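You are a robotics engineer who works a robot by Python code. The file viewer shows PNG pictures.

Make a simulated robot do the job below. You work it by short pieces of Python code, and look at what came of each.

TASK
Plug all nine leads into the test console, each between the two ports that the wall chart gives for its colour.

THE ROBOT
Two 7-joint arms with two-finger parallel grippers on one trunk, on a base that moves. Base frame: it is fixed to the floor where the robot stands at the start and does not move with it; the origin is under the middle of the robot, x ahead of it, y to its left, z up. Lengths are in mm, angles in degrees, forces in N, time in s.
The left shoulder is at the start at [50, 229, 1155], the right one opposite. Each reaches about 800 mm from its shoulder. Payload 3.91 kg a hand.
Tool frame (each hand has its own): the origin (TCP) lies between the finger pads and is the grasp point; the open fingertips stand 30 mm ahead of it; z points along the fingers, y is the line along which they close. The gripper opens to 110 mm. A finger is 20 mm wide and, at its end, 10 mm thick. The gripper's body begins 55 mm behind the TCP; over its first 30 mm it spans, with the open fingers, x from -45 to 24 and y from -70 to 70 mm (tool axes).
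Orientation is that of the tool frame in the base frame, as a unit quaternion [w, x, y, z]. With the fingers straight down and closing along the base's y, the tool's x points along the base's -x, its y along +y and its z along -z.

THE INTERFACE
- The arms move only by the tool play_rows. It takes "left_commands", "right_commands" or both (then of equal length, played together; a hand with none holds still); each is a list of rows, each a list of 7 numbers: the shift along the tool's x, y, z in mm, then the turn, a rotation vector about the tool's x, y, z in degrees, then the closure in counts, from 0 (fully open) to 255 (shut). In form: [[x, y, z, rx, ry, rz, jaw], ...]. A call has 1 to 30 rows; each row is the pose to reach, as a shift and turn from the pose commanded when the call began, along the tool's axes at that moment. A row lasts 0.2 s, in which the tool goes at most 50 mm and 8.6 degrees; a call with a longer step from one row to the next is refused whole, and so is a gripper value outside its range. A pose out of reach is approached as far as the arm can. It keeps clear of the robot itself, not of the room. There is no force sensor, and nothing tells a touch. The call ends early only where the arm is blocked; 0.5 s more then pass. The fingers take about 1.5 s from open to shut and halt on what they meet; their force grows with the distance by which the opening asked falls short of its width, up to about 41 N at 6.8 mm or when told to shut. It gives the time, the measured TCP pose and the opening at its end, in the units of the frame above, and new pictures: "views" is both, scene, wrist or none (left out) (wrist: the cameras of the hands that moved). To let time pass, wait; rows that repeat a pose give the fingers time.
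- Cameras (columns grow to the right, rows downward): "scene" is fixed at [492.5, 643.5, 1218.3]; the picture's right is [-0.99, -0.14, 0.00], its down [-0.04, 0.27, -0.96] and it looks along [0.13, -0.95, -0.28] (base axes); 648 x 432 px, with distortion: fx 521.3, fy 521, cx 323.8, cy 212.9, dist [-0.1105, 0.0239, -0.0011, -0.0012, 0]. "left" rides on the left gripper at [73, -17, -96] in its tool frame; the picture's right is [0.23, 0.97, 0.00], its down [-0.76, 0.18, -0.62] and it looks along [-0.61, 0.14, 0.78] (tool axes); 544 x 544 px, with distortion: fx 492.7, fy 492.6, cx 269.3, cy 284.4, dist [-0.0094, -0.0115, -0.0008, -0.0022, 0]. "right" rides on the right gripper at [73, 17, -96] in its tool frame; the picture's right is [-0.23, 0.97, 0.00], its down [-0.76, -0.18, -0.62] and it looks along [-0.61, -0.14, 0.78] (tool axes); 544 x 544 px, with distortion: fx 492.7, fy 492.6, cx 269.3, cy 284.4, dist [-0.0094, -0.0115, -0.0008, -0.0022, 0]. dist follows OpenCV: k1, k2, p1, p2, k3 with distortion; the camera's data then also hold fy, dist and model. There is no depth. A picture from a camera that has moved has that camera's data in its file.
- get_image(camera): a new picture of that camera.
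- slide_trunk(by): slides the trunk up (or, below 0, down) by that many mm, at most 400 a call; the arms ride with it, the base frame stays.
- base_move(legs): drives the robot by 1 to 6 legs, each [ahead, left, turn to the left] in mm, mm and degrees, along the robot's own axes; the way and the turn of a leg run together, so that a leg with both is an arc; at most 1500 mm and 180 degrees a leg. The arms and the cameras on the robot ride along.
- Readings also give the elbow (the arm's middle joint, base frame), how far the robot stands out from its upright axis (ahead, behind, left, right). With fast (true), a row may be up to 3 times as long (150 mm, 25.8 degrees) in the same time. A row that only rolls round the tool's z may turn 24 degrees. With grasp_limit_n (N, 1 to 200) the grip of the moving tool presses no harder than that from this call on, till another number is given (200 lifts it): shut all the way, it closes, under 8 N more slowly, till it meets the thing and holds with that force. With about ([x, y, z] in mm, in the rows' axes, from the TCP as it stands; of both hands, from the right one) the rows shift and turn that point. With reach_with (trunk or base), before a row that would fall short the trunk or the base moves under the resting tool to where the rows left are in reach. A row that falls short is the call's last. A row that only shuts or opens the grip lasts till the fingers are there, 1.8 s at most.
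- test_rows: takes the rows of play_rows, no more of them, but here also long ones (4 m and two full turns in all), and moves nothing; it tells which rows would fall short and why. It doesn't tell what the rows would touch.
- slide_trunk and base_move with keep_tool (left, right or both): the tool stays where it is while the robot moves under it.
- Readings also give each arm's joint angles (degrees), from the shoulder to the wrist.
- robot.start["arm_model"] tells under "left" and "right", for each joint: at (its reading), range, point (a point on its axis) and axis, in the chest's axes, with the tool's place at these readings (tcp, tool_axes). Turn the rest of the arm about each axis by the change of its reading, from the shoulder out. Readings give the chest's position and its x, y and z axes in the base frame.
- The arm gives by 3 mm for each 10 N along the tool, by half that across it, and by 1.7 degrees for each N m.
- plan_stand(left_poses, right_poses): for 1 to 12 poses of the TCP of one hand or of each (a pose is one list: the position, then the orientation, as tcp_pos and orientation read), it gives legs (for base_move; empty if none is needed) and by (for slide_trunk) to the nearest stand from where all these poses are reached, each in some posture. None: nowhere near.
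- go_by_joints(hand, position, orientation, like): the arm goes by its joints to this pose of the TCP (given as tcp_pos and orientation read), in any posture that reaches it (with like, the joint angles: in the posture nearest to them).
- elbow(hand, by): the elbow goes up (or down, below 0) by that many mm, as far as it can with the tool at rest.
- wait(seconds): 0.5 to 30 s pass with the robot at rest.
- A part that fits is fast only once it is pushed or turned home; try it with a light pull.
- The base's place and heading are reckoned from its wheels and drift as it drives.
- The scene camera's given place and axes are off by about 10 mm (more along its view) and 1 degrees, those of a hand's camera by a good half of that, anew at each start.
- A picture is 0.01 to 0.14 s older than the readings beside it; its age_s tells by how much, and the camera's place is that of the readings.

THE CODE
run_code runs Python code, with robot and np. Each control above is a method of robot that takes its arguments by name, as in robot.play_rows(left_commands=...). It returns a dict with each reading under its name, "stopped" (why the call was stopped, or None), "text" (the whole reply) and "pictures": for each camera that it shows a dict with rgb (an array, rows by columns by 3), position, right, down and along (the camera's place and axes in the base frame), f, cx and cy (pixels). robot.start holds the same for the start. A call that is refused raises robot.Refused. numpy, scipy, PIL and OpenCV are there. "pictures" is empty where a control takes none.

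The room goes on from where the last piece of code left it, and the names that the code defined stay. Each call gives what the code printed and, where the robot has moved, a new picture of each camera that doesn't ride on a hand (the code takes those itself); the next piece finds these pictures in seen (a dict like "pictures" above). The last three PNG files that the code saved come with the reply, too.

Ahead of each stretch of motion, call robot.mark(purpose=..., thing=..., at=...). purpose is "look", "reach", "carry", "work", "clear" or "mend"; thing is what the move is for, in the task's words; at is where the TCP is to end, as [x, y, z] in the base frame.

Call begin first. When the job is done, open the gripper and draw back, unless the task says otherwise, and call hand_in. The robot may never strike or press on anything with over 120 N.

Request:
begin()

```text
The code runs in /workdir/runs/start0.
time_s: 0.0
left_tcp_pos: [413.1, -61.7, 1124.4]
left_orientation: [0.001, -0.001, 1.0, 0.0]
left_opening: 110.2
left_joint angles: [106.7, 2.8, -81.1, 80.7, -74.7, 101.9, -99.1]
left_elbow: [347.6, 221.2, 1247.6]
right_tcp_pos: [332.5, -345.9, 1184.8]
right_orientation: [0.0, 0.0, 1.0, -0.001]
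right_opening: 110.2
right_joint angles: [-3.1, 120.4, 27.9, 111.3, -52.6, 98.5, -147.4]
right_elbow: [73.9, -492.6, 1317.3]
trunk travel left (down, up): [-375.0, 128.0]
robot x, y, heading: [0.2, 1.3, -0.1]
stands out: [457.0, 295.0, 295.0, 565.0]
chest position: [-0.5, -0.6, 1153.4]
chest axes: [[1.0, 0.0, 0.0], [0.0, 1.0, 0.0], [0.0, 0.0, 1.0]]
at 0 s; pictures: scene
```

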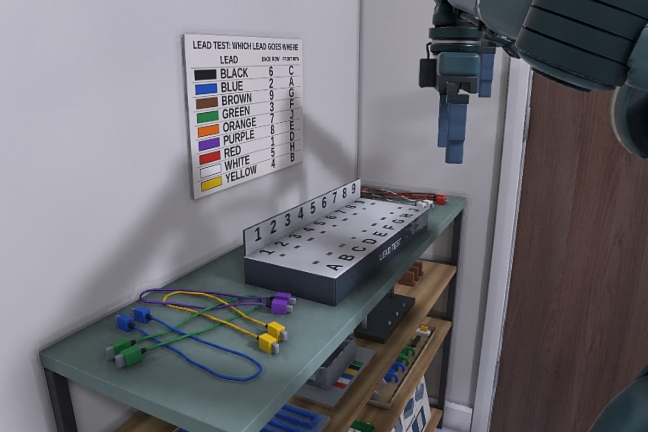

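```python
import cv2, json
from PIL import Image
print({k:v for k,v in robot.start.items() if k not in('pictures',)})
def sv(name,img,s=1):
    im=Image.fromarray(np.asarray(img).astype(np.uint8))
    if s!=1: im=im.resize((int(im.width*s),int(im.height*s)),Image.LANCZOS)
    im.save(name)
P={}
for c in ['scene','left','right']:
    r=robot.get_image(camera=c)
    p=r['pictures'][c]; P[c]=p
    print(c,{k:v for k,v in p.items() if k!='rgb'})
    sv(c+'.png',p['rgb'],2)
```

```text
{'stopped': None, 'text': 'time_s: 0.0\nleft_tcp_pos: [413.1, -61.7, 1124.4]\nleft_orientation: [0.001, -0.001, 1.0, 0.0]\nleft_opening: 110.2\nleft_joint angles: [106.7, 2.8, -81.1, 80.7, -74.7, 101.9, -99.1]\nleft_elbow: [347.6, 221.2, 1247.6]\nright_tcp_pos: [332.5, -345.9, 1184.8]\nright_orientation: [0.0, 0.0, 1.0, -0.001]\nright_opening: 110.2\nright_joint angles: [-3.1, 120.4, 27.9, 111.3, -52.6, 98.5, -147.4]\nright_elbow: [73.9, -492.6, 1317.3]\ntrunk travel left (down, up): [-375.0, 128.0]\nrobot x, y, heading: [0.2, 1.3, -0.1]\nstands out: [457.0, 295.0, 295.0, 565.0]\nchest position: [-0.5, -0.6, 1153.4]\nchest axes: [[1.0, 0.0, 0.0], [0.0, 1.0, 0.0], [0.0, 0.0, 1.0]]', 'time_s': 0.0, 'left_tcp_pos': [413.1, -61.7, 1124.4], 'left_orientation': [0.001, -0.001, 1.0, 0.0], 'left_opening': 110.2, 'left_joint angles': [106.7, 2.8, -81.1, 80.7, -74.7, 101.9, -99.1], 'left_elbow': [347.6, 221.2, 1247.6], 'right_tcp_pos': [332.5, -345.9, 1184.8], 'right_orientation': [0.0, 0.0, 1.0, -0.001], 'right_opening': 110.2, 'right_joint angles': [-3.1, 120.4, 27.9, 111.3, -52.6, 98.5, -147.4], 'right_elbow': [73.9, -492.6, 1317.3], 'trunk travel left (down, up)': [-375.0, 128.0], 'robot x, y, heading': [0.2, 1.3, -0.1], 'stands out': [457.0, 295.0, 295.0, 565.0], 'chest position': [-0.5, -0.6, 1153.4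], 'chest axes': [[1.0, 0.0, 0.0], [0.0, 1.0, 0.0], [0.0, 0.0, 1.0]], 'arm_model': {'left': {'at': [106.72, 2.8, -81.1, 80.74, -74.74, 101.88, -99.06], 'range': [[-66.0, 170.0], [-23.0, 147.0], [-147.0, 147.0], [2.0, 144.0], [-164.0, 164.0], [-115.0, 115.0], [-172.0, 172.0]], 'point': [[50.0, 164.6, 0.0], [50.0, 229.0, 0.0], [139.0, 233.5, 26.7], [346.6, 224.4, 92.3], [380.4, 135.8, 117.3], [412.1, -61.3, 159.4], [412.1, -61.3, 104.4]], 'axis': [[0.0, -1.0, 0.0], [-0.2878, 0.0, 0.9577], [-0.9566, -0.0489, -0.2874], [0.2915, -0.1545, -0.944], [-0.1556, 0.9661, -0.2062], [0.9873, 0.159, 0.0], [-0.0001, 0.0003, 1.0]], 'slides': [False, False, False, False, False, False, False], 'tcp': [412.1, -61.3, -30.6], 'tool_axes': [[-1.0, -0.0015, -0.0001], [-0.0015, 1.0, -0.0003], [0.0001, -0.0003, -1.0]]}, 'right': {'at': [-3.07, 120.45, 27.9, 111.3, -52.61, 98.48, -147.35], 'range': [[-66.0, 170.0], [-23.0, 147.0], [-147.0, 147.0], [2.0, 144.0], [-164.0, 164.0], [-115.0, 115.0], [-172.0, 172.0]], 'point': [[50.0, -164.6, 0.0], [50.0, -229.0, 0.0], [52.5, -309.2, 47.1], [76.5, -491.5, 164.0], [163.5, -454.6, 190.1], [333.3, -345.6, 220.2], [333.3, -345.6, 165.2]], 'axis': [[0.0, -1.0, 0.0], [-0.9986, 0.0, 0.0536], [0.0272, -0.8621, 0.506], [-0.4265, 0.4479, 0.7858], [0.8325, 0.5341, 0.1474], [-0.54, 0.8417, 0.0], [-0.0001, -0.0001, -1.0]], 'slides': [False, False, False, False, False, False, False], 'tcp': [333.3, -345.6, 30.2], 'tool_axes': [[-1.0, -0.0006, 0.0001], [-0.0006, 1.0, -0.0001], [-0.0001, -0.0001, -1.0]]}}}
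scene {'position': array([ 492.5,  643.5, 1218.3]), 'right': array([-0.9907, -0.1361,  0.    ]), 'down': array([-0.0376,  0.2738, -0.9611]), 'along': array([ 0.1308, -0.9521, -0.2763]), 'f': 521.3, 'cx': 323.8, 'cy': 212.9, 'fy': 521.0, 'dist': array([-0.1105,  0.0239, -0.0011, -0.0012,  0.    ]), 'model': 'radial', 'age_s': 0.059}
left {'position': array([ 340.3,  -78.3, 1219.9]), 'right': array([-0.2286,  0.9735,  0.001 ]), 'down': array([0.7619, 0.1783, 0.6227]), 'along': array([ 0.6061,  0.1431, -0.7824]), 'f': 492.7, 'cx': 269.3, 'cy': 284.4, 'fy': 492.6, 'dist': array([-0.0094, -0.0115, -0.0008, -0.0022,  0.    ]), 'model': 'radial', 'age_s': 0.039}
right {'position': array([ 261.5, -329.3, 1281.7]), 'right': array([ 2.267e-01,  9.740e-01, -7.000e-04]), 'down': array([ 0.7621, -0.1769,  0.6229]), 'along': array([ 0.6065, -0.1418, -0.7823]), 'f': 492.7, 'cx': 269.3, 'cy': 284.4, 'fy': 492.6, 'dist': array([-0.0094, -0.0115, -0.0008, -0.0022,  0.    ]), 'model': 'radial', 'age_s': 0.033}
at 0 s; pictures: scene.png, left.png, right.png
```

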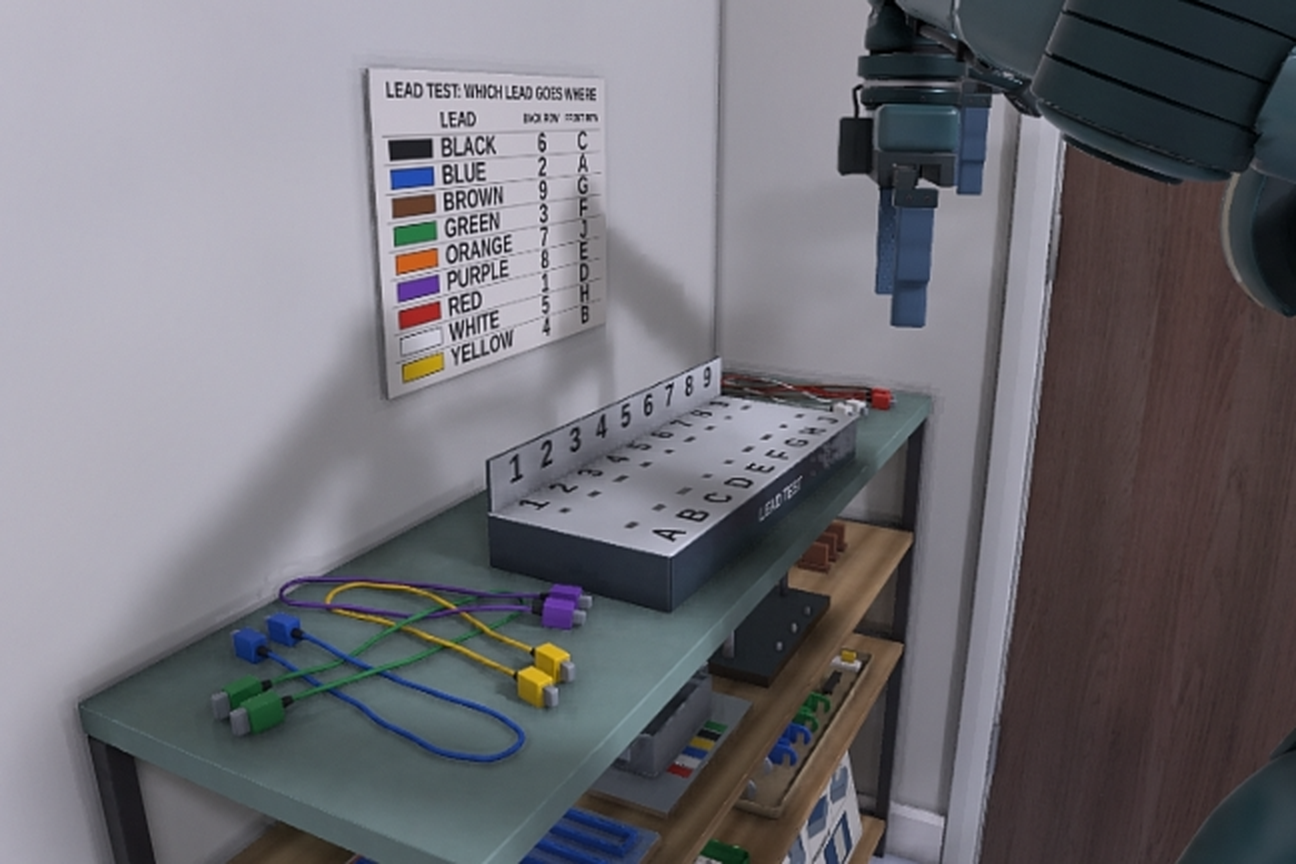

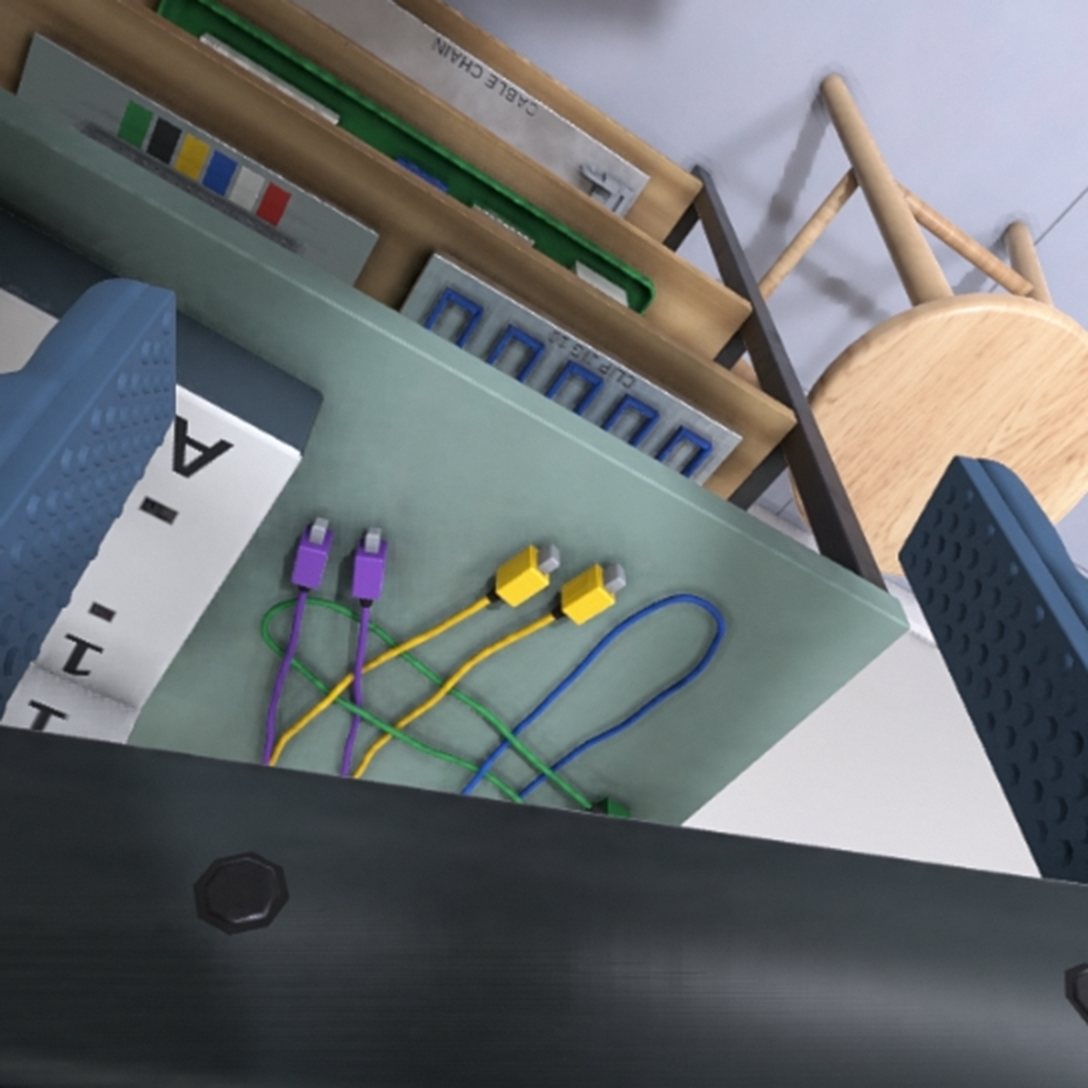

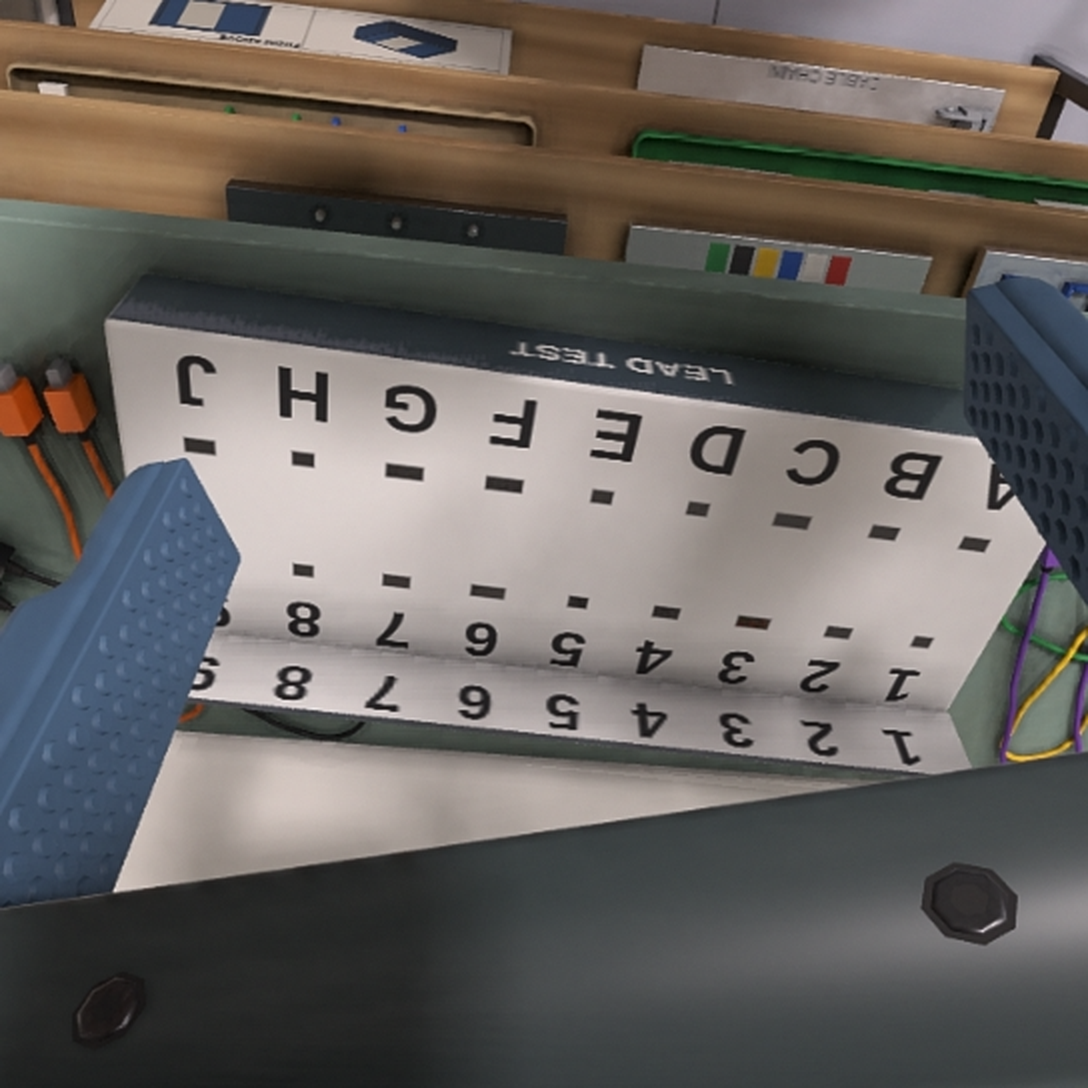

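```python
def crop(name,img,x0,y0,x1,y1,s=6,grid=0):
    im=Image.fromarray(np.asarray(img).astype(np.uint8)[y0:y1,x0:x1]).resize(((x1-x0)*s,(y1-y0)*s),Image.BICUBIC)
    if grid:
        from PIL import ImageDraw
        d=ImageDraw.Draw(im)
        for x in range((x0//grid+1)*grid,x1,grid):
            X=(x-x0+0.5)*s; d.line([(X,0),(X,8)],fill=(255,255,0)); d.text((X+2,8),str(x),fill=(255,255,0))
            for y in range((y0//grid+1)*grid,y1,grid):
                Y=(y-y0+0.5)*s; d.ellipse([X-1,Y-1,X+1,Y+1],fill=(255,255,0))
        for y in range((y0//grid+1)*grid,y1,grid):
            Y=(y-y0+0.5)*s; d.line([(0,Y),(8,Y)],fill=(255,255,0)); d.text((10,Y-5),str(y),fill=(255,255,0))
    im.save(name)
crop('a.png',P['scene']['rgb'],175,25,315,205,6)
crop('b.png',P['scene']['rgb'],90,270,310,400,6,10)
crop('c.png',P['left']['rgb'],120,240,330,340,6,10)
```

```text
at 0 s; pictures: a.png, b.png, c.png
```

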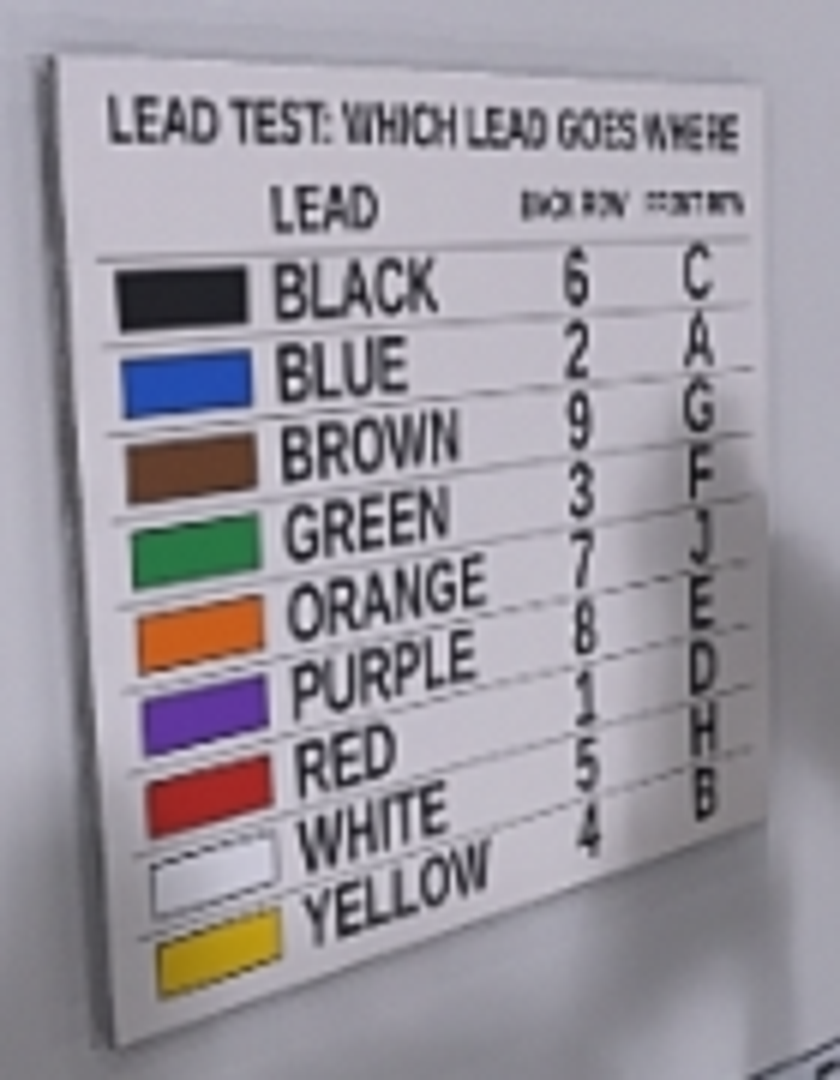

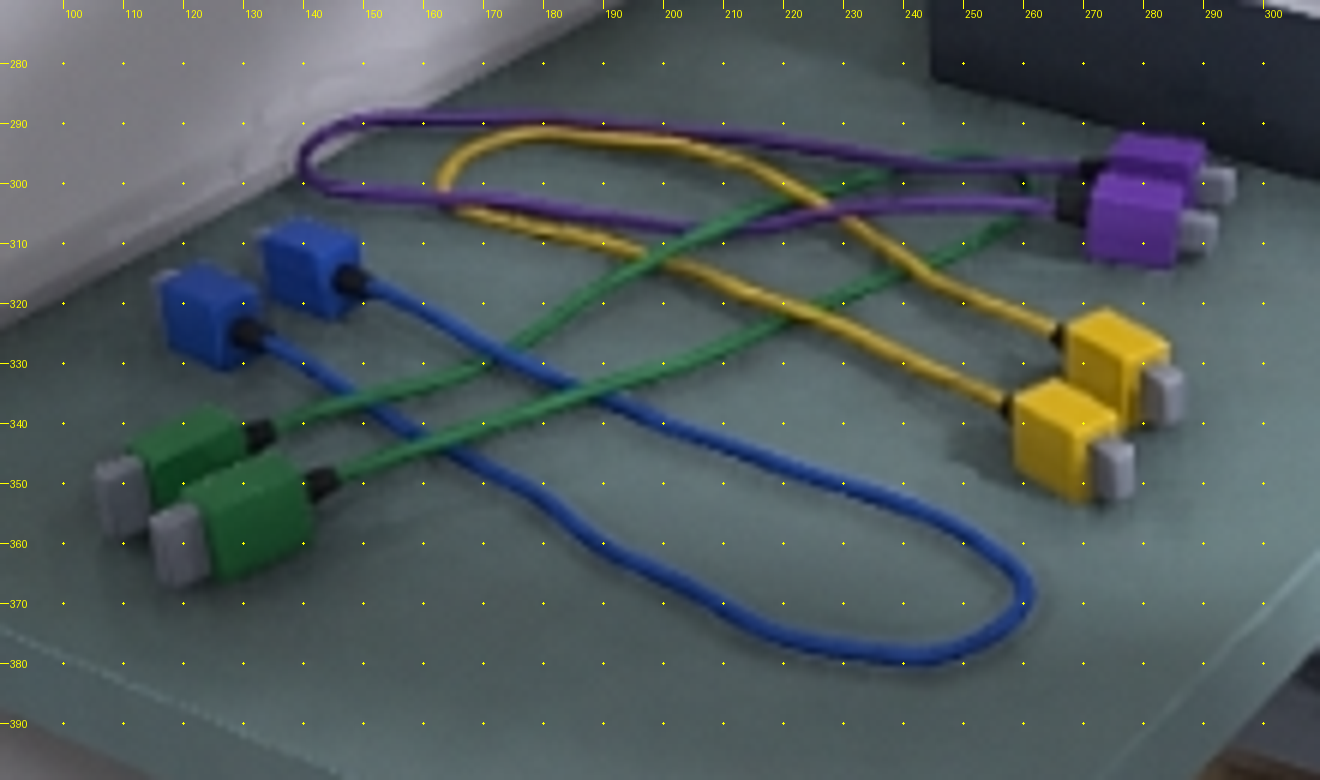

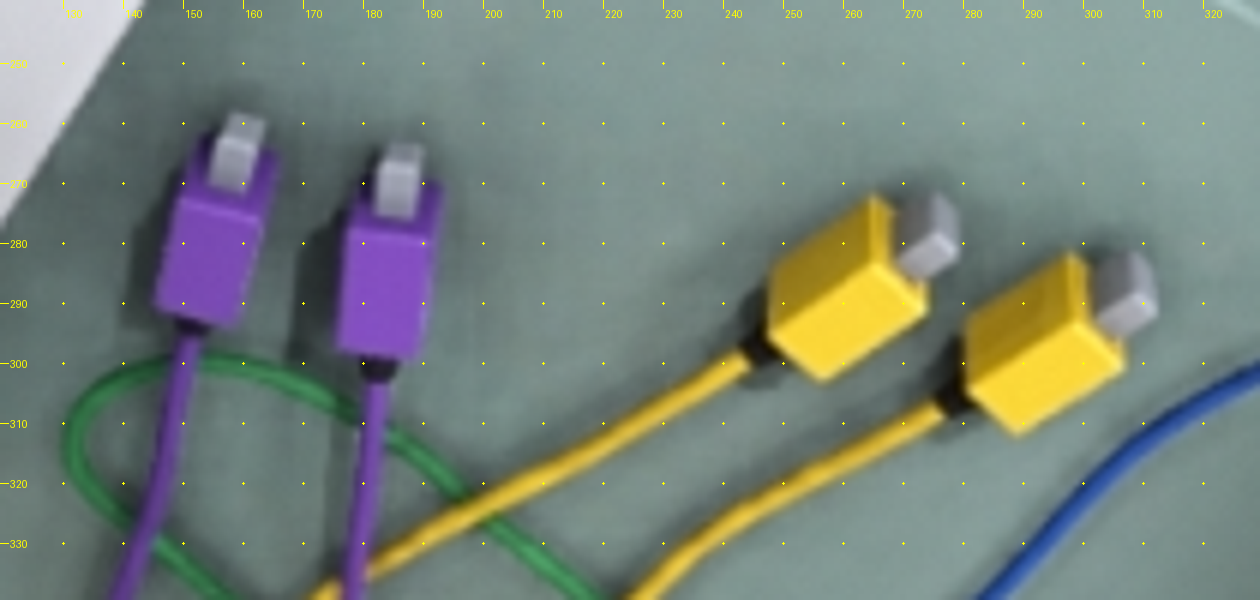

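```python
crop('a.png',P['scene']['rgb'],235,170,475,315,6,10)
crop('b.png',P['right']['rgb'],0,130,280,380,5,10)
crop('c.png',P['right']['rgb'],264,150,544,400,5,10)
```

```text
at 0 s; pictures: a.png, b.png, c.png
```

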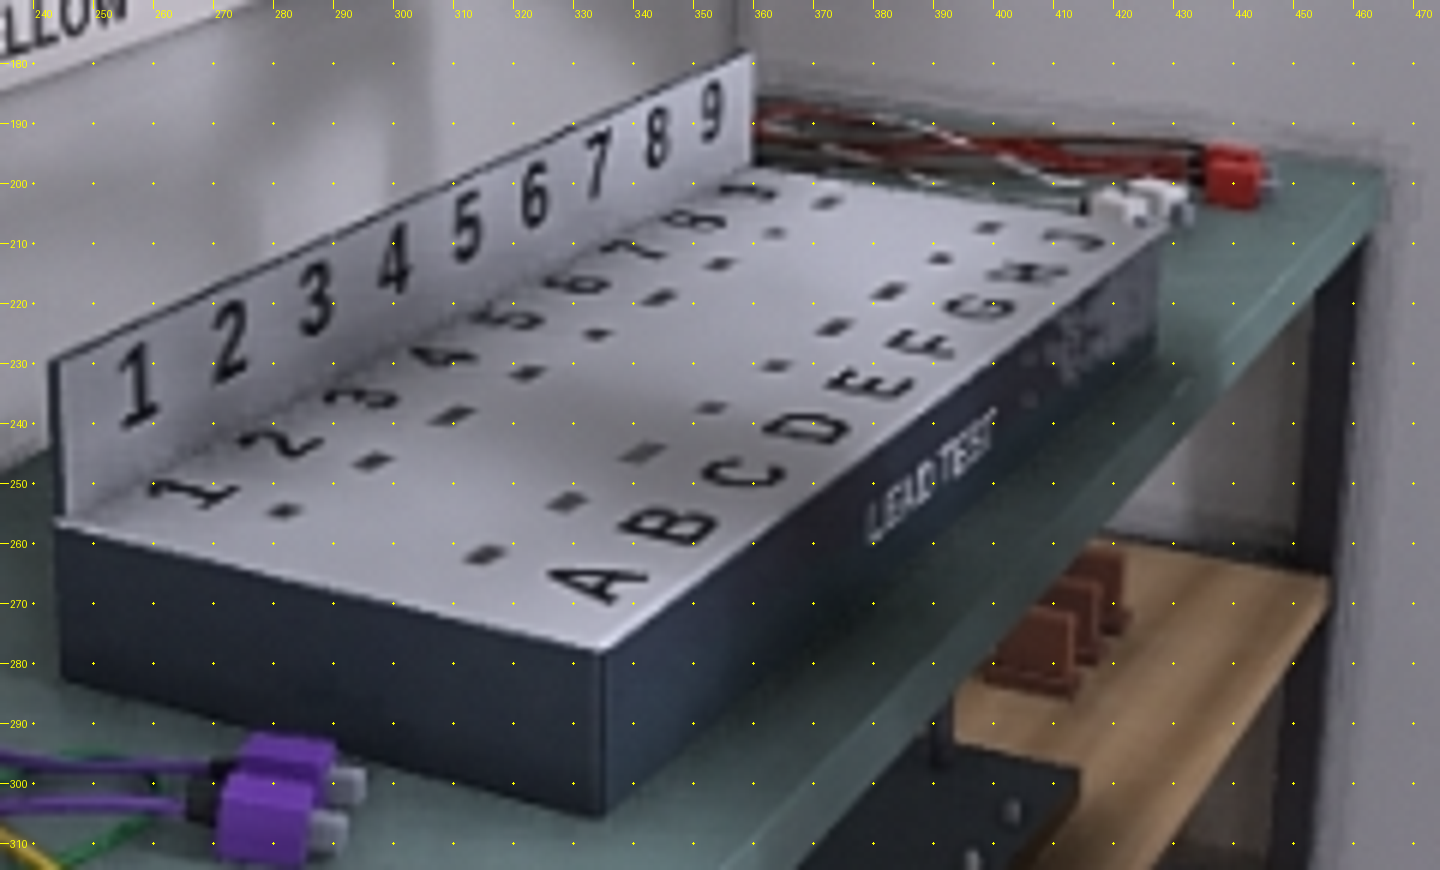

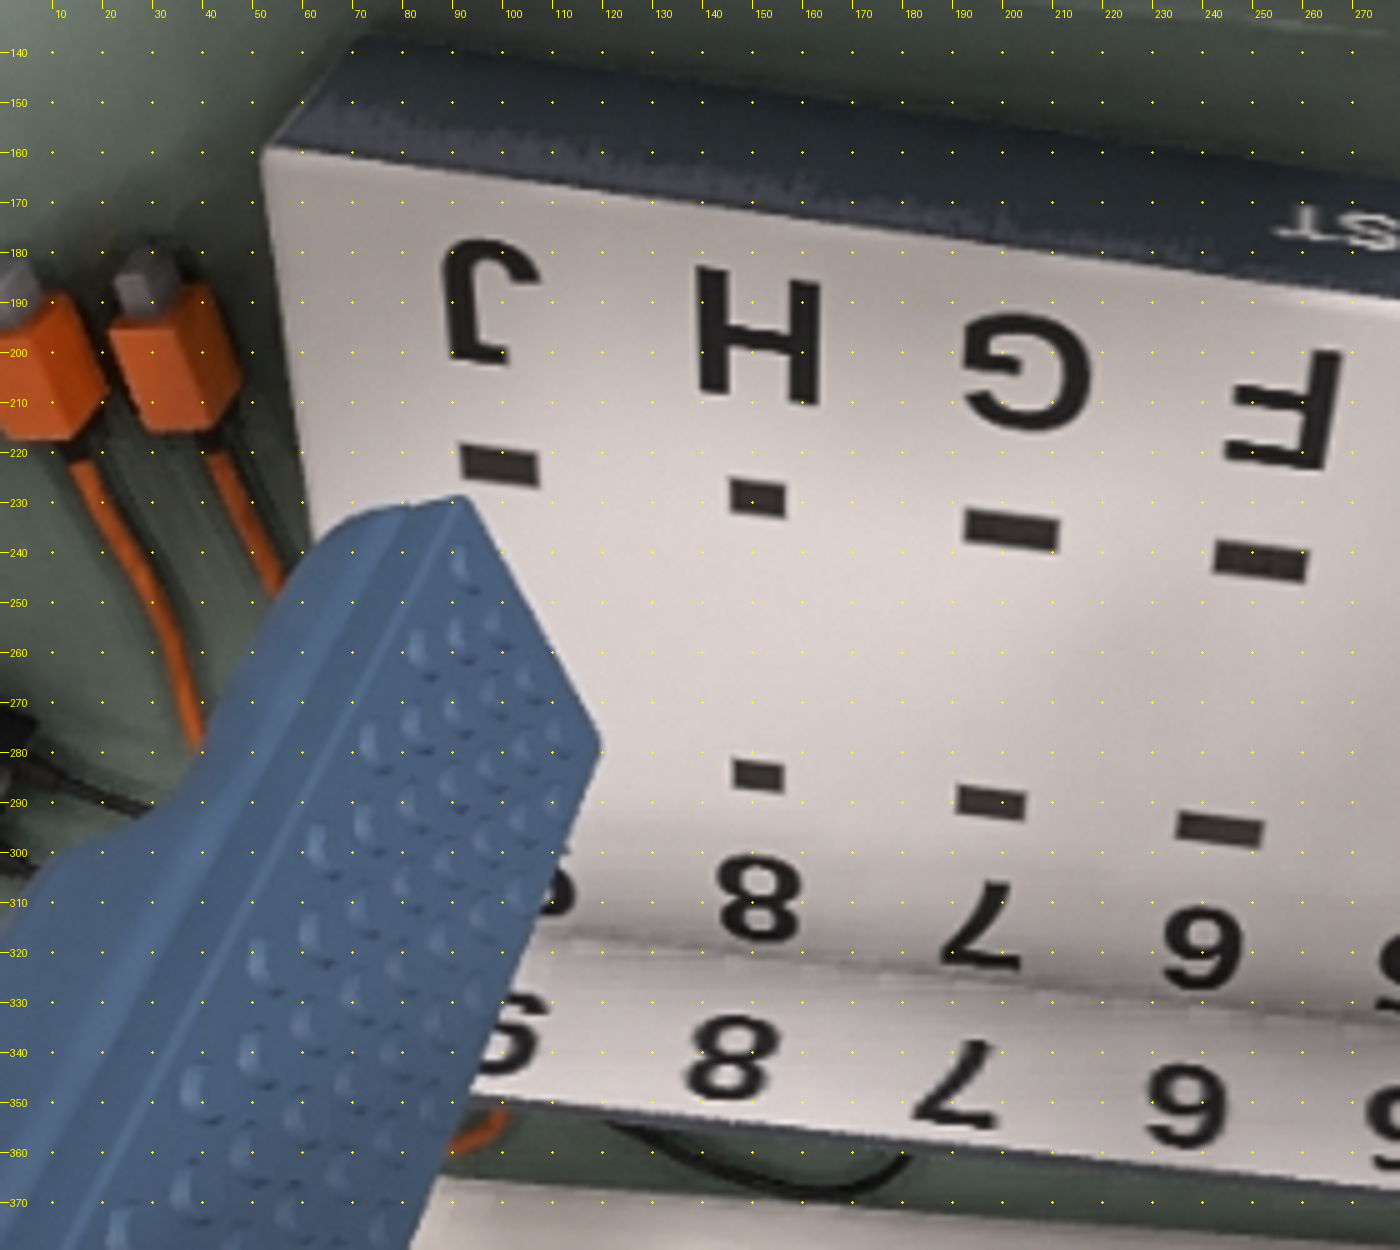

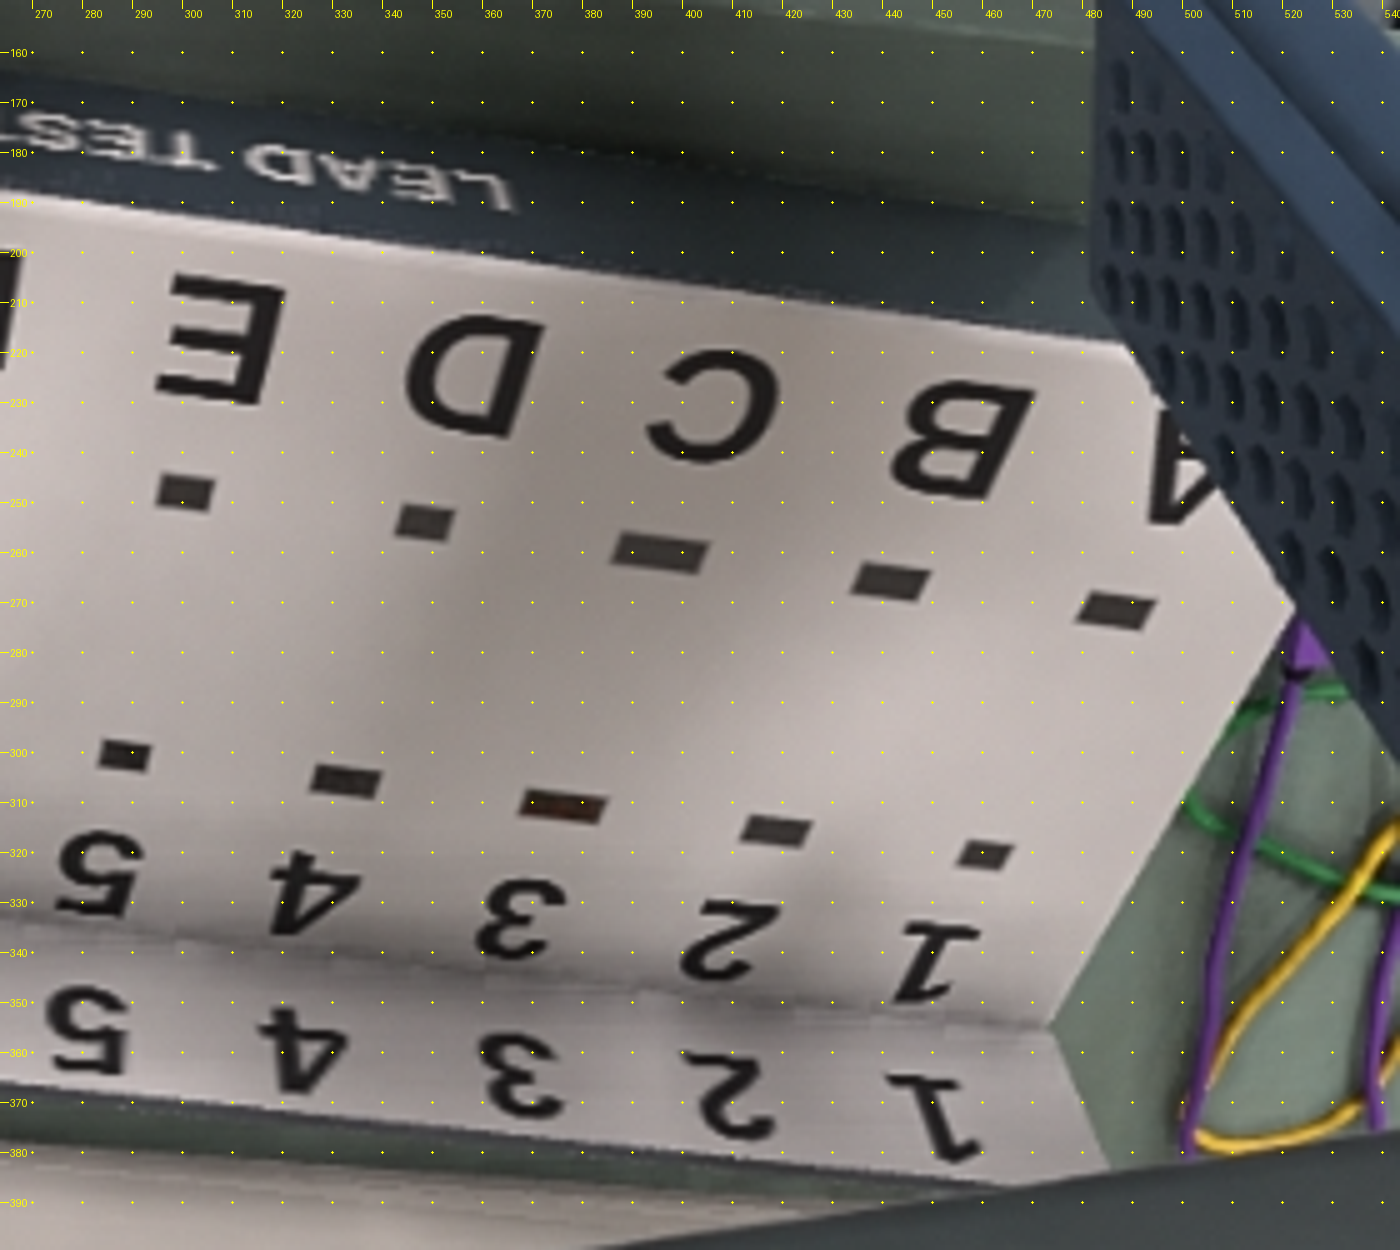

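```python
from scipy.spatial.transform import Rotation as Rot
from scipy.optimize import least_squares
np.set_printoptions(precision=2,suppress=True,linewidth=160)
def Kof(p): return np.array([[p['f'],0,p['cx']],[0,p['fy'],p['cy']],[0,0,1.]])
def Rof(p):
    M=np.array([p['right'],p['down'],p['along']]).T
    u,s,vt=np.linalg.svd(M); return u@vt
def ray(p,uv):
    n=cv2.undistortPoints(np.array([[uv]],float),Kof(p),np.array(p['dist'],float)).reshape(2)
    d=Rof(p)@np.array([n[0],n[1],1.]); return d/np.linalg.norm(d)
def proj(p,X):
    X=np.atleast_2d(np.asarray(X,float))
    c=(X-p['position'])@Rof(p)
    uv,_=cv2.projectPoints(c,np.zeros(3),np.zeros(3),Kof(p),np.array(p['dist'],float))
    return uv.reshape(-1,2)
def onz(p,uv,z):
    d=ray(p,uv); t=(z-p['position'][2])/d[2]; return p['position']+t*d
def tri(obs):
    A=np.zeros((3,3));b=np.zeros(3)
    for p,uv in obs:
        d=ray(p,uv);M=np.eye(3)-np.outer(d,d);A+=M;b+=M@p['position']
    X=np.linalg.solve(A,b)
    return X,[float(np.round(np.linalg.norm(proj(p,X)[0]-uv),1)) for p,uv in obs]
def blob(p,uv,r=14):
    g=cv2.cvtColor(p['rgb'],cv2.COLOR_RGB2GRAY).astype(float)
    x,y=int(round(uv[0])),int(round(uv[1]))
    x0,y0=max(0,x-r),max(0,y-r)
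    w=g[y0:y+r+1,x0:x+r+1]
    bg=np.percentile(w,70); fg=g[y-1:y+2,x-1:x+2].min()
    m=(w<(bg+fg)/2).astype(np.uint8)
    n,l=cv2.connectedComponents(m)
    ys,xs=np.nonzero(m); k=np.argmin((xs-(x-x0))**2+(ys-(y-y0))**2); mm=(l==l[ys[k],xs[k]]).astype(np.uint8)
    md=cv2.dilate(mm,np.ones((3,3),np.uint8))
    wt=np.clip((bg-w)/(bg-np.median(w[mm>0])),0,1)*md
    Y,X=np.mgrid[:w.shape[0],:w.shape[1]]
    return np.array([(wt*X).sum()/wt.sum()+x0,(wt*Y).sum()/wt.sum()+y0])
S,L,Rr=P['scene'],P['left'],P['right']
sc={'1':(282,254.6),'2':(296.5,246.2),'3':(310,238.7),'4':(322.3,231.7),'5':(333.7,225.2),'6':(344.3,219),'7':(354.3,213.4),'8':(363.6,208.2),'9':(372.2,203.2),
'A':(315.3,262),'B':(328.8,253),'C':(341.5,244.8),'D':(353,237.4),'E':(363.6,230.4),'F':(373.4,224),'G':(382.6,218),'H':(391.2,212.5),'J':(399.3,207.4)}
rc={'J':(99,223),'H':(151,229),'G':(202,235),'F':(251,242),'E':(300,248),'D':(348,254),'C':(395,260),'B':(441,266),'A':(486,272),'8':(151,285),'7':(198,290),'6':(243,295),'5':(288,300),'4':(332,306),'3':(376,311),'2':(418,316),'1':(460,320)}
rc={k:blob(Rr,v) for k,v in rc.items()}
lc={'A':blob(L,(80,256)),'1':blob(L,(51,306))}
for k in rc:
    o=[(S,sc[k]),(Rr,rc[k])]
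    print(k,*tri(o), tri([(Rr,rc[k]),(L,lc[k])]) if k in lc else '')
print('corner',tri([(S,(335,278)),(L,(150,229))]),tri([(S,(335,305.5)),(L,(161,196))]))
print('table corner',tri([(S,(40,353)),(L,(453,313))]))
print('yellow', tri([(S,(274,321)),(L,(247.5,294))]),tri([(S,(265,332.5)),(L,(280.5,303))]))
```

```text
J [ 469.1  -540.65  889.81] [4.0, 10.1] 
H [ 487.38 -496.57  889.  ] [4.2, 10.1] 
G [ 505.6  -452.33  888.22] [4.4, 10.0] 
F [ 523.79 -407.75  887.37] [4.5, 9.8] 
E [ 541.83 -362.87  886.8 ] [4.6, 9.5] 
D [ 559.91 -317.82  886.15] [4.7, 9.1] 
C [ 577.96 -272.82  885.78] [4.8, 8.9] 
B [ 596.27 -227.5   885.15] [5.0, 8.8] 
A [ 614.22 -181.97  884.77] [4.9, 8.2] (array([ 610.49, -179.95,  877.22]), [0.6, 0.7])
8 [ 551.73 -522.21  888.49] [4.3, 9.6] 
7 [ 569.93 -477.73  887.86] [4.4, 9.5] 
6 [ 588.22 -433.18  887.18] [4.5, 9.3] 
5 [ 606.33 -388.26  886.38] [4.6, 8.9] 
4 [ 624.32 -343.18  885.96] [4.6, 8.6] 
3 [ 642.29 -298.14  885.57] [4.7, 8.4] 
2 [ 660.45 -252.71  885.4 ] [4.8, 8.2] 
1 [ 678.44 -207.32  884.89] [4.8, 7.8] (array([ 675.31, -205.67,  876.89]), [0.6, 0.7])
corner (array([ 574.84, -124.04,  883.66]), [3.9, 7.8]) (array([ 573.1 , -124.17,  834.38]), [4.7, 8.7])
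table corner (array([742.98, 233.48, 874.61]), [114.9, 100.6])
yellow (array([653.3 , -28.95, 849.43]), [5.1, 7.5]) (array([658.11,   5.78, 848.8 ]), [5.5, 7.7])
at 0 s; pictures: none, as the robot has not moved
```

```python
ang=np.arctan2(-0.372,0.928)
U=np.array([np.cos(ang),np.sin(ang),0]);V=np.array([-np.sin(ang),np.cos(ang),0]);Z=np.array([0,0,1.])
def T(X): X=np.asarray(X); return np.array([X@U,X@V,X[...,2]]).T
def B(t): return t[0]*U+t[1]*V+t[2]*Z
print('ports from right cam z=877');
for k in rc: print(k,T(onz(Rr,rc[k],877)),T(onz(S,sc[k],884)))
print('left cam: console corner top',T(onz(L,(150,229),877)),'bottom',T(onz(L,(161,196),827)))
print('table FL',T(onz(L,(453,313),827)),'front edge',T(onz(L,(0,55),827)),T(onz(Rr,(0,108),827)),T(onz(Rr,(480,158),827)),'left edge',T(onz(L,(341,412),827)))
print('right cam back edge',T(onz(Rr,(88,365),827)),T(onz(Rr,(420,392),827)))
print('scene BL',T(onz(S,(40,353),834)),'FR',T(onz(S,(465,198),834)),'BR',T(onz(S,(360,185),834)))
print('console',T(onz(Rr,(52,159),877)),T(onz(Rr,(473,355),877)),T(onz(Rr,(105,316),877)))
for n,uv in dict(p1=(155,283),p2=(183,289),y1=(260,293),y2=(293,302)).items(): print(n,T(onz(L,uv,848)))
for n,uv in dict(p1=(282,294),p2=(279,300),y1=(275,325),y2=(267,337),b1=(141,309),b2=(124,317),g1=(121,341),g2=(131,349),red=(439,195),white=(421,202)).items(): print(n,T(onz(S,uv,856)))
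print('orange',T(onz(Rr,(32,205),848)),T(onz(Rr,(3,205),848)))
print('stool',T(onz(L,(480,240),600)),T(onz(L,(417,45),0)),T(onz(L,(508,116),0)))
print('tableleg foot',T(onz(L,(350,85),0)), 'door foot',T(onz(S,(475,430),0)))
print(proj(S,L['position']),proj(S,Rr['position']),proj(S,[413.1,-61.7,1124.4]))
crop('a.png',S['rgb'],400,0,560,180,6,10)
crop('b.png',L['rgb'],110,280,380,420,5,10)
crop('c.png',S['rgb'],350,170,470,220,10,10)
```

```text
ports from right cam z=877
J [ 634.03 -331.4   877.  ] [ 658.42 -361.71  884.  ]
H [ 633.88 -282.55  877.  ] [ 658.21 -310.38  884.  ]
G [ 633.81 -233.79  877.  ] [ 657.72 -259.03  884.  ]
F [ 633.61 -184.95  877.  ] [ 656.87 -207.25  884.  ]
E [ 633.47 -136.03  877.  ] [ 655.99 -156.16  884.  ]
D [633.32 -87.08 877.  ] [ 654.87 -104.7   884.  ]
C [633.24 -38.28 877.  ] [654.26 -54.34 884.  ]
B [633.04  10.65 877.  ] [653.54  -3.12 884.  ]
A [633.02  59.86 877.  ] [652.13  47.9  884.  ]
8 [ 703.19 -282.15  877.  ] [ 730.41 -312.39  884.  ]
7 [ 703.08 -233.38  877.  ] [ 729.75 -261.    884.  ]
6 [ 703.02 -184.69  877.  ] [ 729.04 -209.54  884.  ]
5 [ 702.84 -135.85  877.  ] [ 727.43 -157.22  884.  ]
4 [702.71 -86.99 877.  ] [ 726.36 -106.2   884.  ]
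3 [702.59 -38.26 877.  ] [725.33 -55.43 884.  ]
2 [702.58  10.9  877.  ] [724.83  -4.99 884.  ]
1 [702.4   59.82 877.  ] [723.32  46.34 884.  ]
left cam: console corner top [576.74  98.15 877.  ] bottom [573.67  97.05 827.  ]
table FL [519.73 418.02 827.  ] front edge [536.87 -55.87 827.  ] [ 555.83 -429.84  827.  ] [534.58  27.18 827.  ] left edge [719.65 430.25 827.  ]
right cam back edge [ 899.04 -375.44  827.  ] [885.13  90.   827.  ]
scene BL [872.06 437.37 834.  ] FR [ 591.8  -729.69  834.  ] BR [ 940.06 -727.68  834.  ]
console [ 574.31 -368.43  877.  ] [753.07  96.6  877.  ] [ 755.74 -332.46  877.  ]
p1 [648.73 133.29 848.  ]
p2 [639.84 158.93 848.  ]
y1 [601.1  222.99 848.  ]
y2 [591.86 256.38 848.  ]
p1 [663.   136.84 856.  ]
p2 [654.47 158.01 856.  ]
y1 [612.43 229.81 856.  ]
y2 [602.18 263.96 856.  ]
b1 [820.26 293.94 856.  ]
b2 [821.47 326.16 856.  ]
g1 [767.68 376.83 856.  ]
g2 [739.11 383.98 856.  ]
red [ 645.55 -639.99  856.  ]
white [ 664.31 -538.71  856.  ]
orange [ 642.64 -405.47  848.  ] [ 647.04 -434.21  848.  ]
stool [496.25 549.09 600.  ] [370.88 487.92   0.  ] [355.36 793.41   0.  ]
tableleg foot [527.55 420.54   0.  ] door foot [ 494.55 -774.25    0.  ]
[[513.69  65.26]] [[531.28  29.7 ]] [[454.99 137.87]]
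at 0 s; pictures: a.png, b.png, c.png
```

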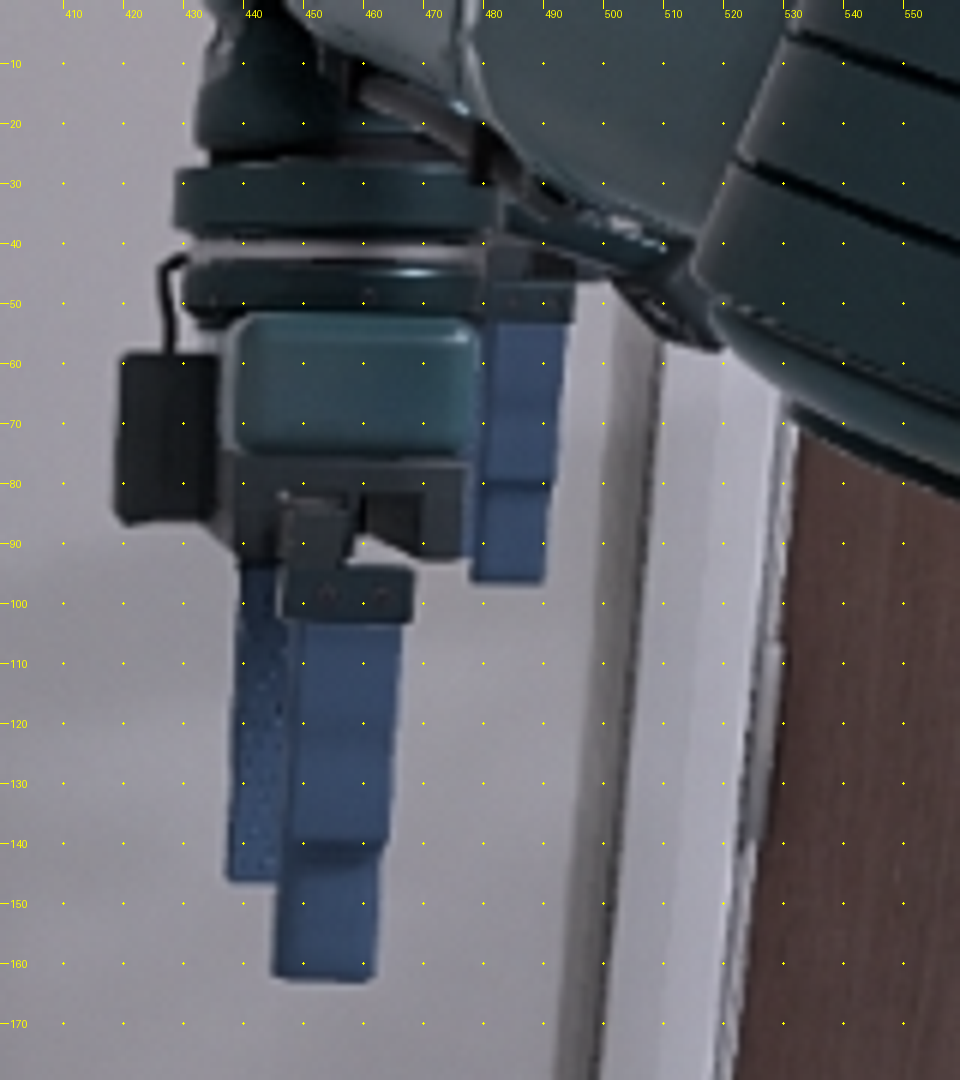

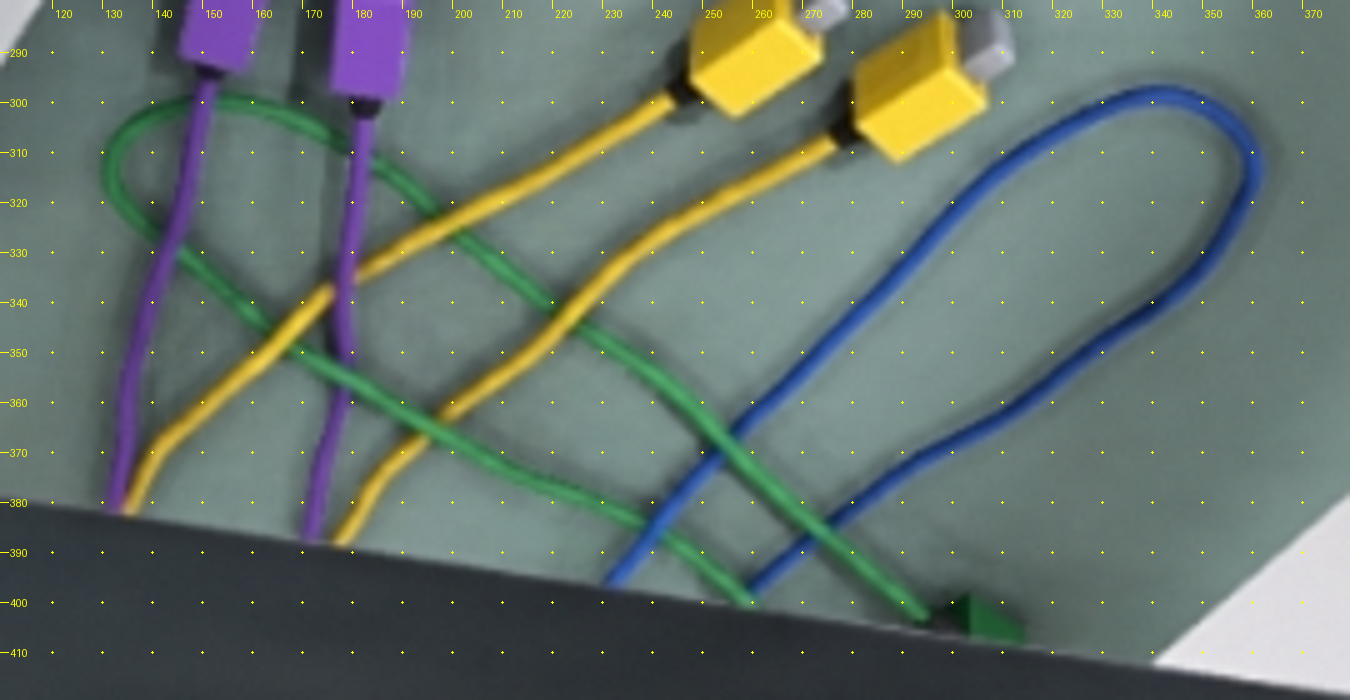

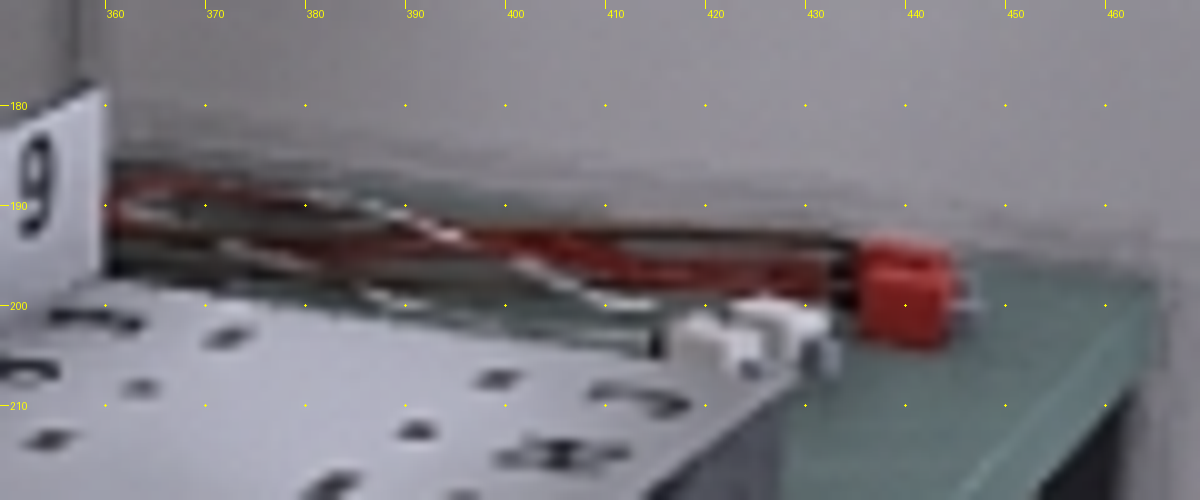

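```python
import os
print(os.cpu_count())
AM=robot.start['arm_model']
class Arm:
    def __init__(s,h):
        m=AM[h]; s.at=np.array(m['at']); s.rng=np.array(m['range']); s.pt=np.array(m['point']); s.ax=np.array(m['axis']); s.ax/=np.linalg.norm(s.ax,axis=1)[:,None]
        s.tcp=np.array(m['tcp']); s.R0=np.array(m['tool_axes']).T
        u,_,vt=np.linalg.svd(s.R0); s.R0=u@vt
    def fk(s,q):
        R=np.eye(3);t=np.zeros(3);pts=[];axs=[]
        d=np.radians(q-s.at)
        for i in range(7):
            pts.append(R@s.pt[i]+t);axs.append(R@s.ax[i])
            Ri=cv2.Rodrigues(s.ax[i]*d[i])[0]
            t=R@(s.pt[i]-Ri@s.pt[i])+t; R=R@Ri
        return R@s.tcp+t,R@s.R0,np.array(pts),np.array(axs)
    def ik(s,p,R,q0,it=60,lim=2):
        q=np.array(q0,float)
        for k in range(it):
            pp,RR,pts,axs=s.fk(q)
            e=np.r_[(p-pp),200*cv2.Rodrigues(R@RR.T)[0].ravel()]
            if np.linalg.norm(e)<0.2: break
            J=np.vstack([np.cross(axs,pp-pts).T,200*axs.T])
            n=np.linalg.norm(e)
            if n>80: e=e*80/n
            act=np.ones(7,bool)
            for _ in range(3):
                Ja=J*act
                dq=np.degrees(Ja.T@np.linalg.solve(Ja@Ja.T+25*np.eye(6),e))
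                bad=((q+dq>s.rng[:,1]-lim)&(dq>0))|((q+dq<s.rng[:,0]+lim)&(dq<0))
                if not (bad&act).any(): break
                act&=~bad
            q=np.clip(q+dq,s.rng[:,0]+lim,s.rng[:,1]-lim)
        pp,RR,pts,axs=s.fk(q)
        return q,np.linalg.norm(np.r_[(p-pp),200*cv2.Rodrigues(R@RR.T)[0].ravel()])
ARM={h:Arm(h) for h in('left','right')}
for h in ARM:
    p,R,pts,axs=ARM[h].fk(ARM[h].at); print(h,np.linalg.norm(pts[3]-pts[1]),np.linalg.norm(pts[5]-pts[3]))
# rough scene calibration against hand-camera port positions
obj=[onz(Rr,rc[k],877) for k in rc]+[onz(L,(150,229),877),onz(L,(161,196),827),onz(L,(247.5,294),850),onz(L,(280.5,303),850),onz(Rr,(52,159),877)]
img=[sc[k] for k in rc]+[(335,278),(335,305.5),(274,321),(265,332.5),(429,205.5)]
def adj(p,x):
    q=dict(p); R=Rof(p)@cv2.Rodrigues(np.radians(x[3:]))[0]; q['position']=p['position']+x[:3]; q['right'],q['down'],q['along']=R.T; return q
f=lambda x: np.r_[(proj(adj(S,x),np.array(obj))-np.array(img)).ravel(),x[:3]/15,x[3:]/1.5]
r=least_squares(f,np.zeros(6)); print(r.x,np.abs(r.fun).max()); xS=r.x; S2=adj(S,xS)
print('BL',T(onz(S2,(40,353),827)),'FR',T(onz(S2,(465,198),827)),'BR',T(onz(S2,(360,185),827)),'doorframe foot',T(onz(S2,(475,430),0)),T(onz(S2,(445,425),0)))
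def topdown(p,u0,u1,v0,v1,z,s=3):
    # picture: right = -v, up = +u
    vv,uu=np.meshgrid(np.arange(v1,v0,-1/s),np.arange(u1,u0,-1/s))
    X=uu[...,None]*U+vv[...,None]*V+z*Z
    c=(X.reshape(-1,3)-p['position'])@Rof(p)
    x=c[:,0]/c[:,2];y=c[:,1]/c[:,2];r2=x*x+y*y;k1,k2,p1,p2,k3=p['dist']
    fr=1+k1*r2+k2*r2*r2
    xd=x*fr+2*p1*x*y+p2*(r2+2*x*x);yd=y*fr+p1*(r2+2*y*y)+2*p2*x*y
    bad=(c[:,2]<=0)|(r2>1.5)
    mx=np.where(bad,-10,xd*p['f']+p['cx']).reshape(uu.shape).astype(np.float32);my=(yd*p['fy']+p['cy']).reshape(uu.shape).astype(np.float32)
    return cv2.remap(p['rgb'],mx,my,cv2.INTER_CUBIC)
def tdsave(name,p,u0,u1,v0,v1,z,s=3,g=50):
    from PIL import ImageDraw
    im=Image.fromarray(topdown(p,u0,u1,v0,v1,z,s)); d=ImageDraw.Draw(im)
    for v in range(int(np.ceil(v0/g))*g,int(v1),g):
        X=(v1-v)*s; d.text((X+2,2),str(v),fill=(255,255,0))
        for u in range(int(np.ceil(u0/g))*g,int(u1),g):
            Y=(u1-u)*s; d.line([X-2,Y,X+2,Y],fill=(255,255,0)); d.line([X,Y-2,X,Y+2],fill=(255,255,0))
    for u in range(int(np.ceil(u0/g))*g,int(u1),g): d.text((2,(u1-u)*s-5),str(u),fill=(255,255,0))
    im.save(name)
tdsave('a.png',S2,500,920,60,460,832,2.5); tdsave('b.png',L,500,920,60,460,832,2.5)
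```

```text
2
left 310.66382151773 300.69444624069797
right 310.65173426201886 300.65177531489815
[ -3.2  -20.76  -3.6   -1.03   0.32  -0.33] 2.460436698001274
BL [852.45 428.17 827.  ] FR [ 566.76 -671.71  827.  ] BR [ 889.07 -652.87  827.  ] doorframe foot [ 469.49 -748.33    0.  ] [ 568.98 -725.05    0.  ]
at 0 s; pictures: a.png, b.png
```

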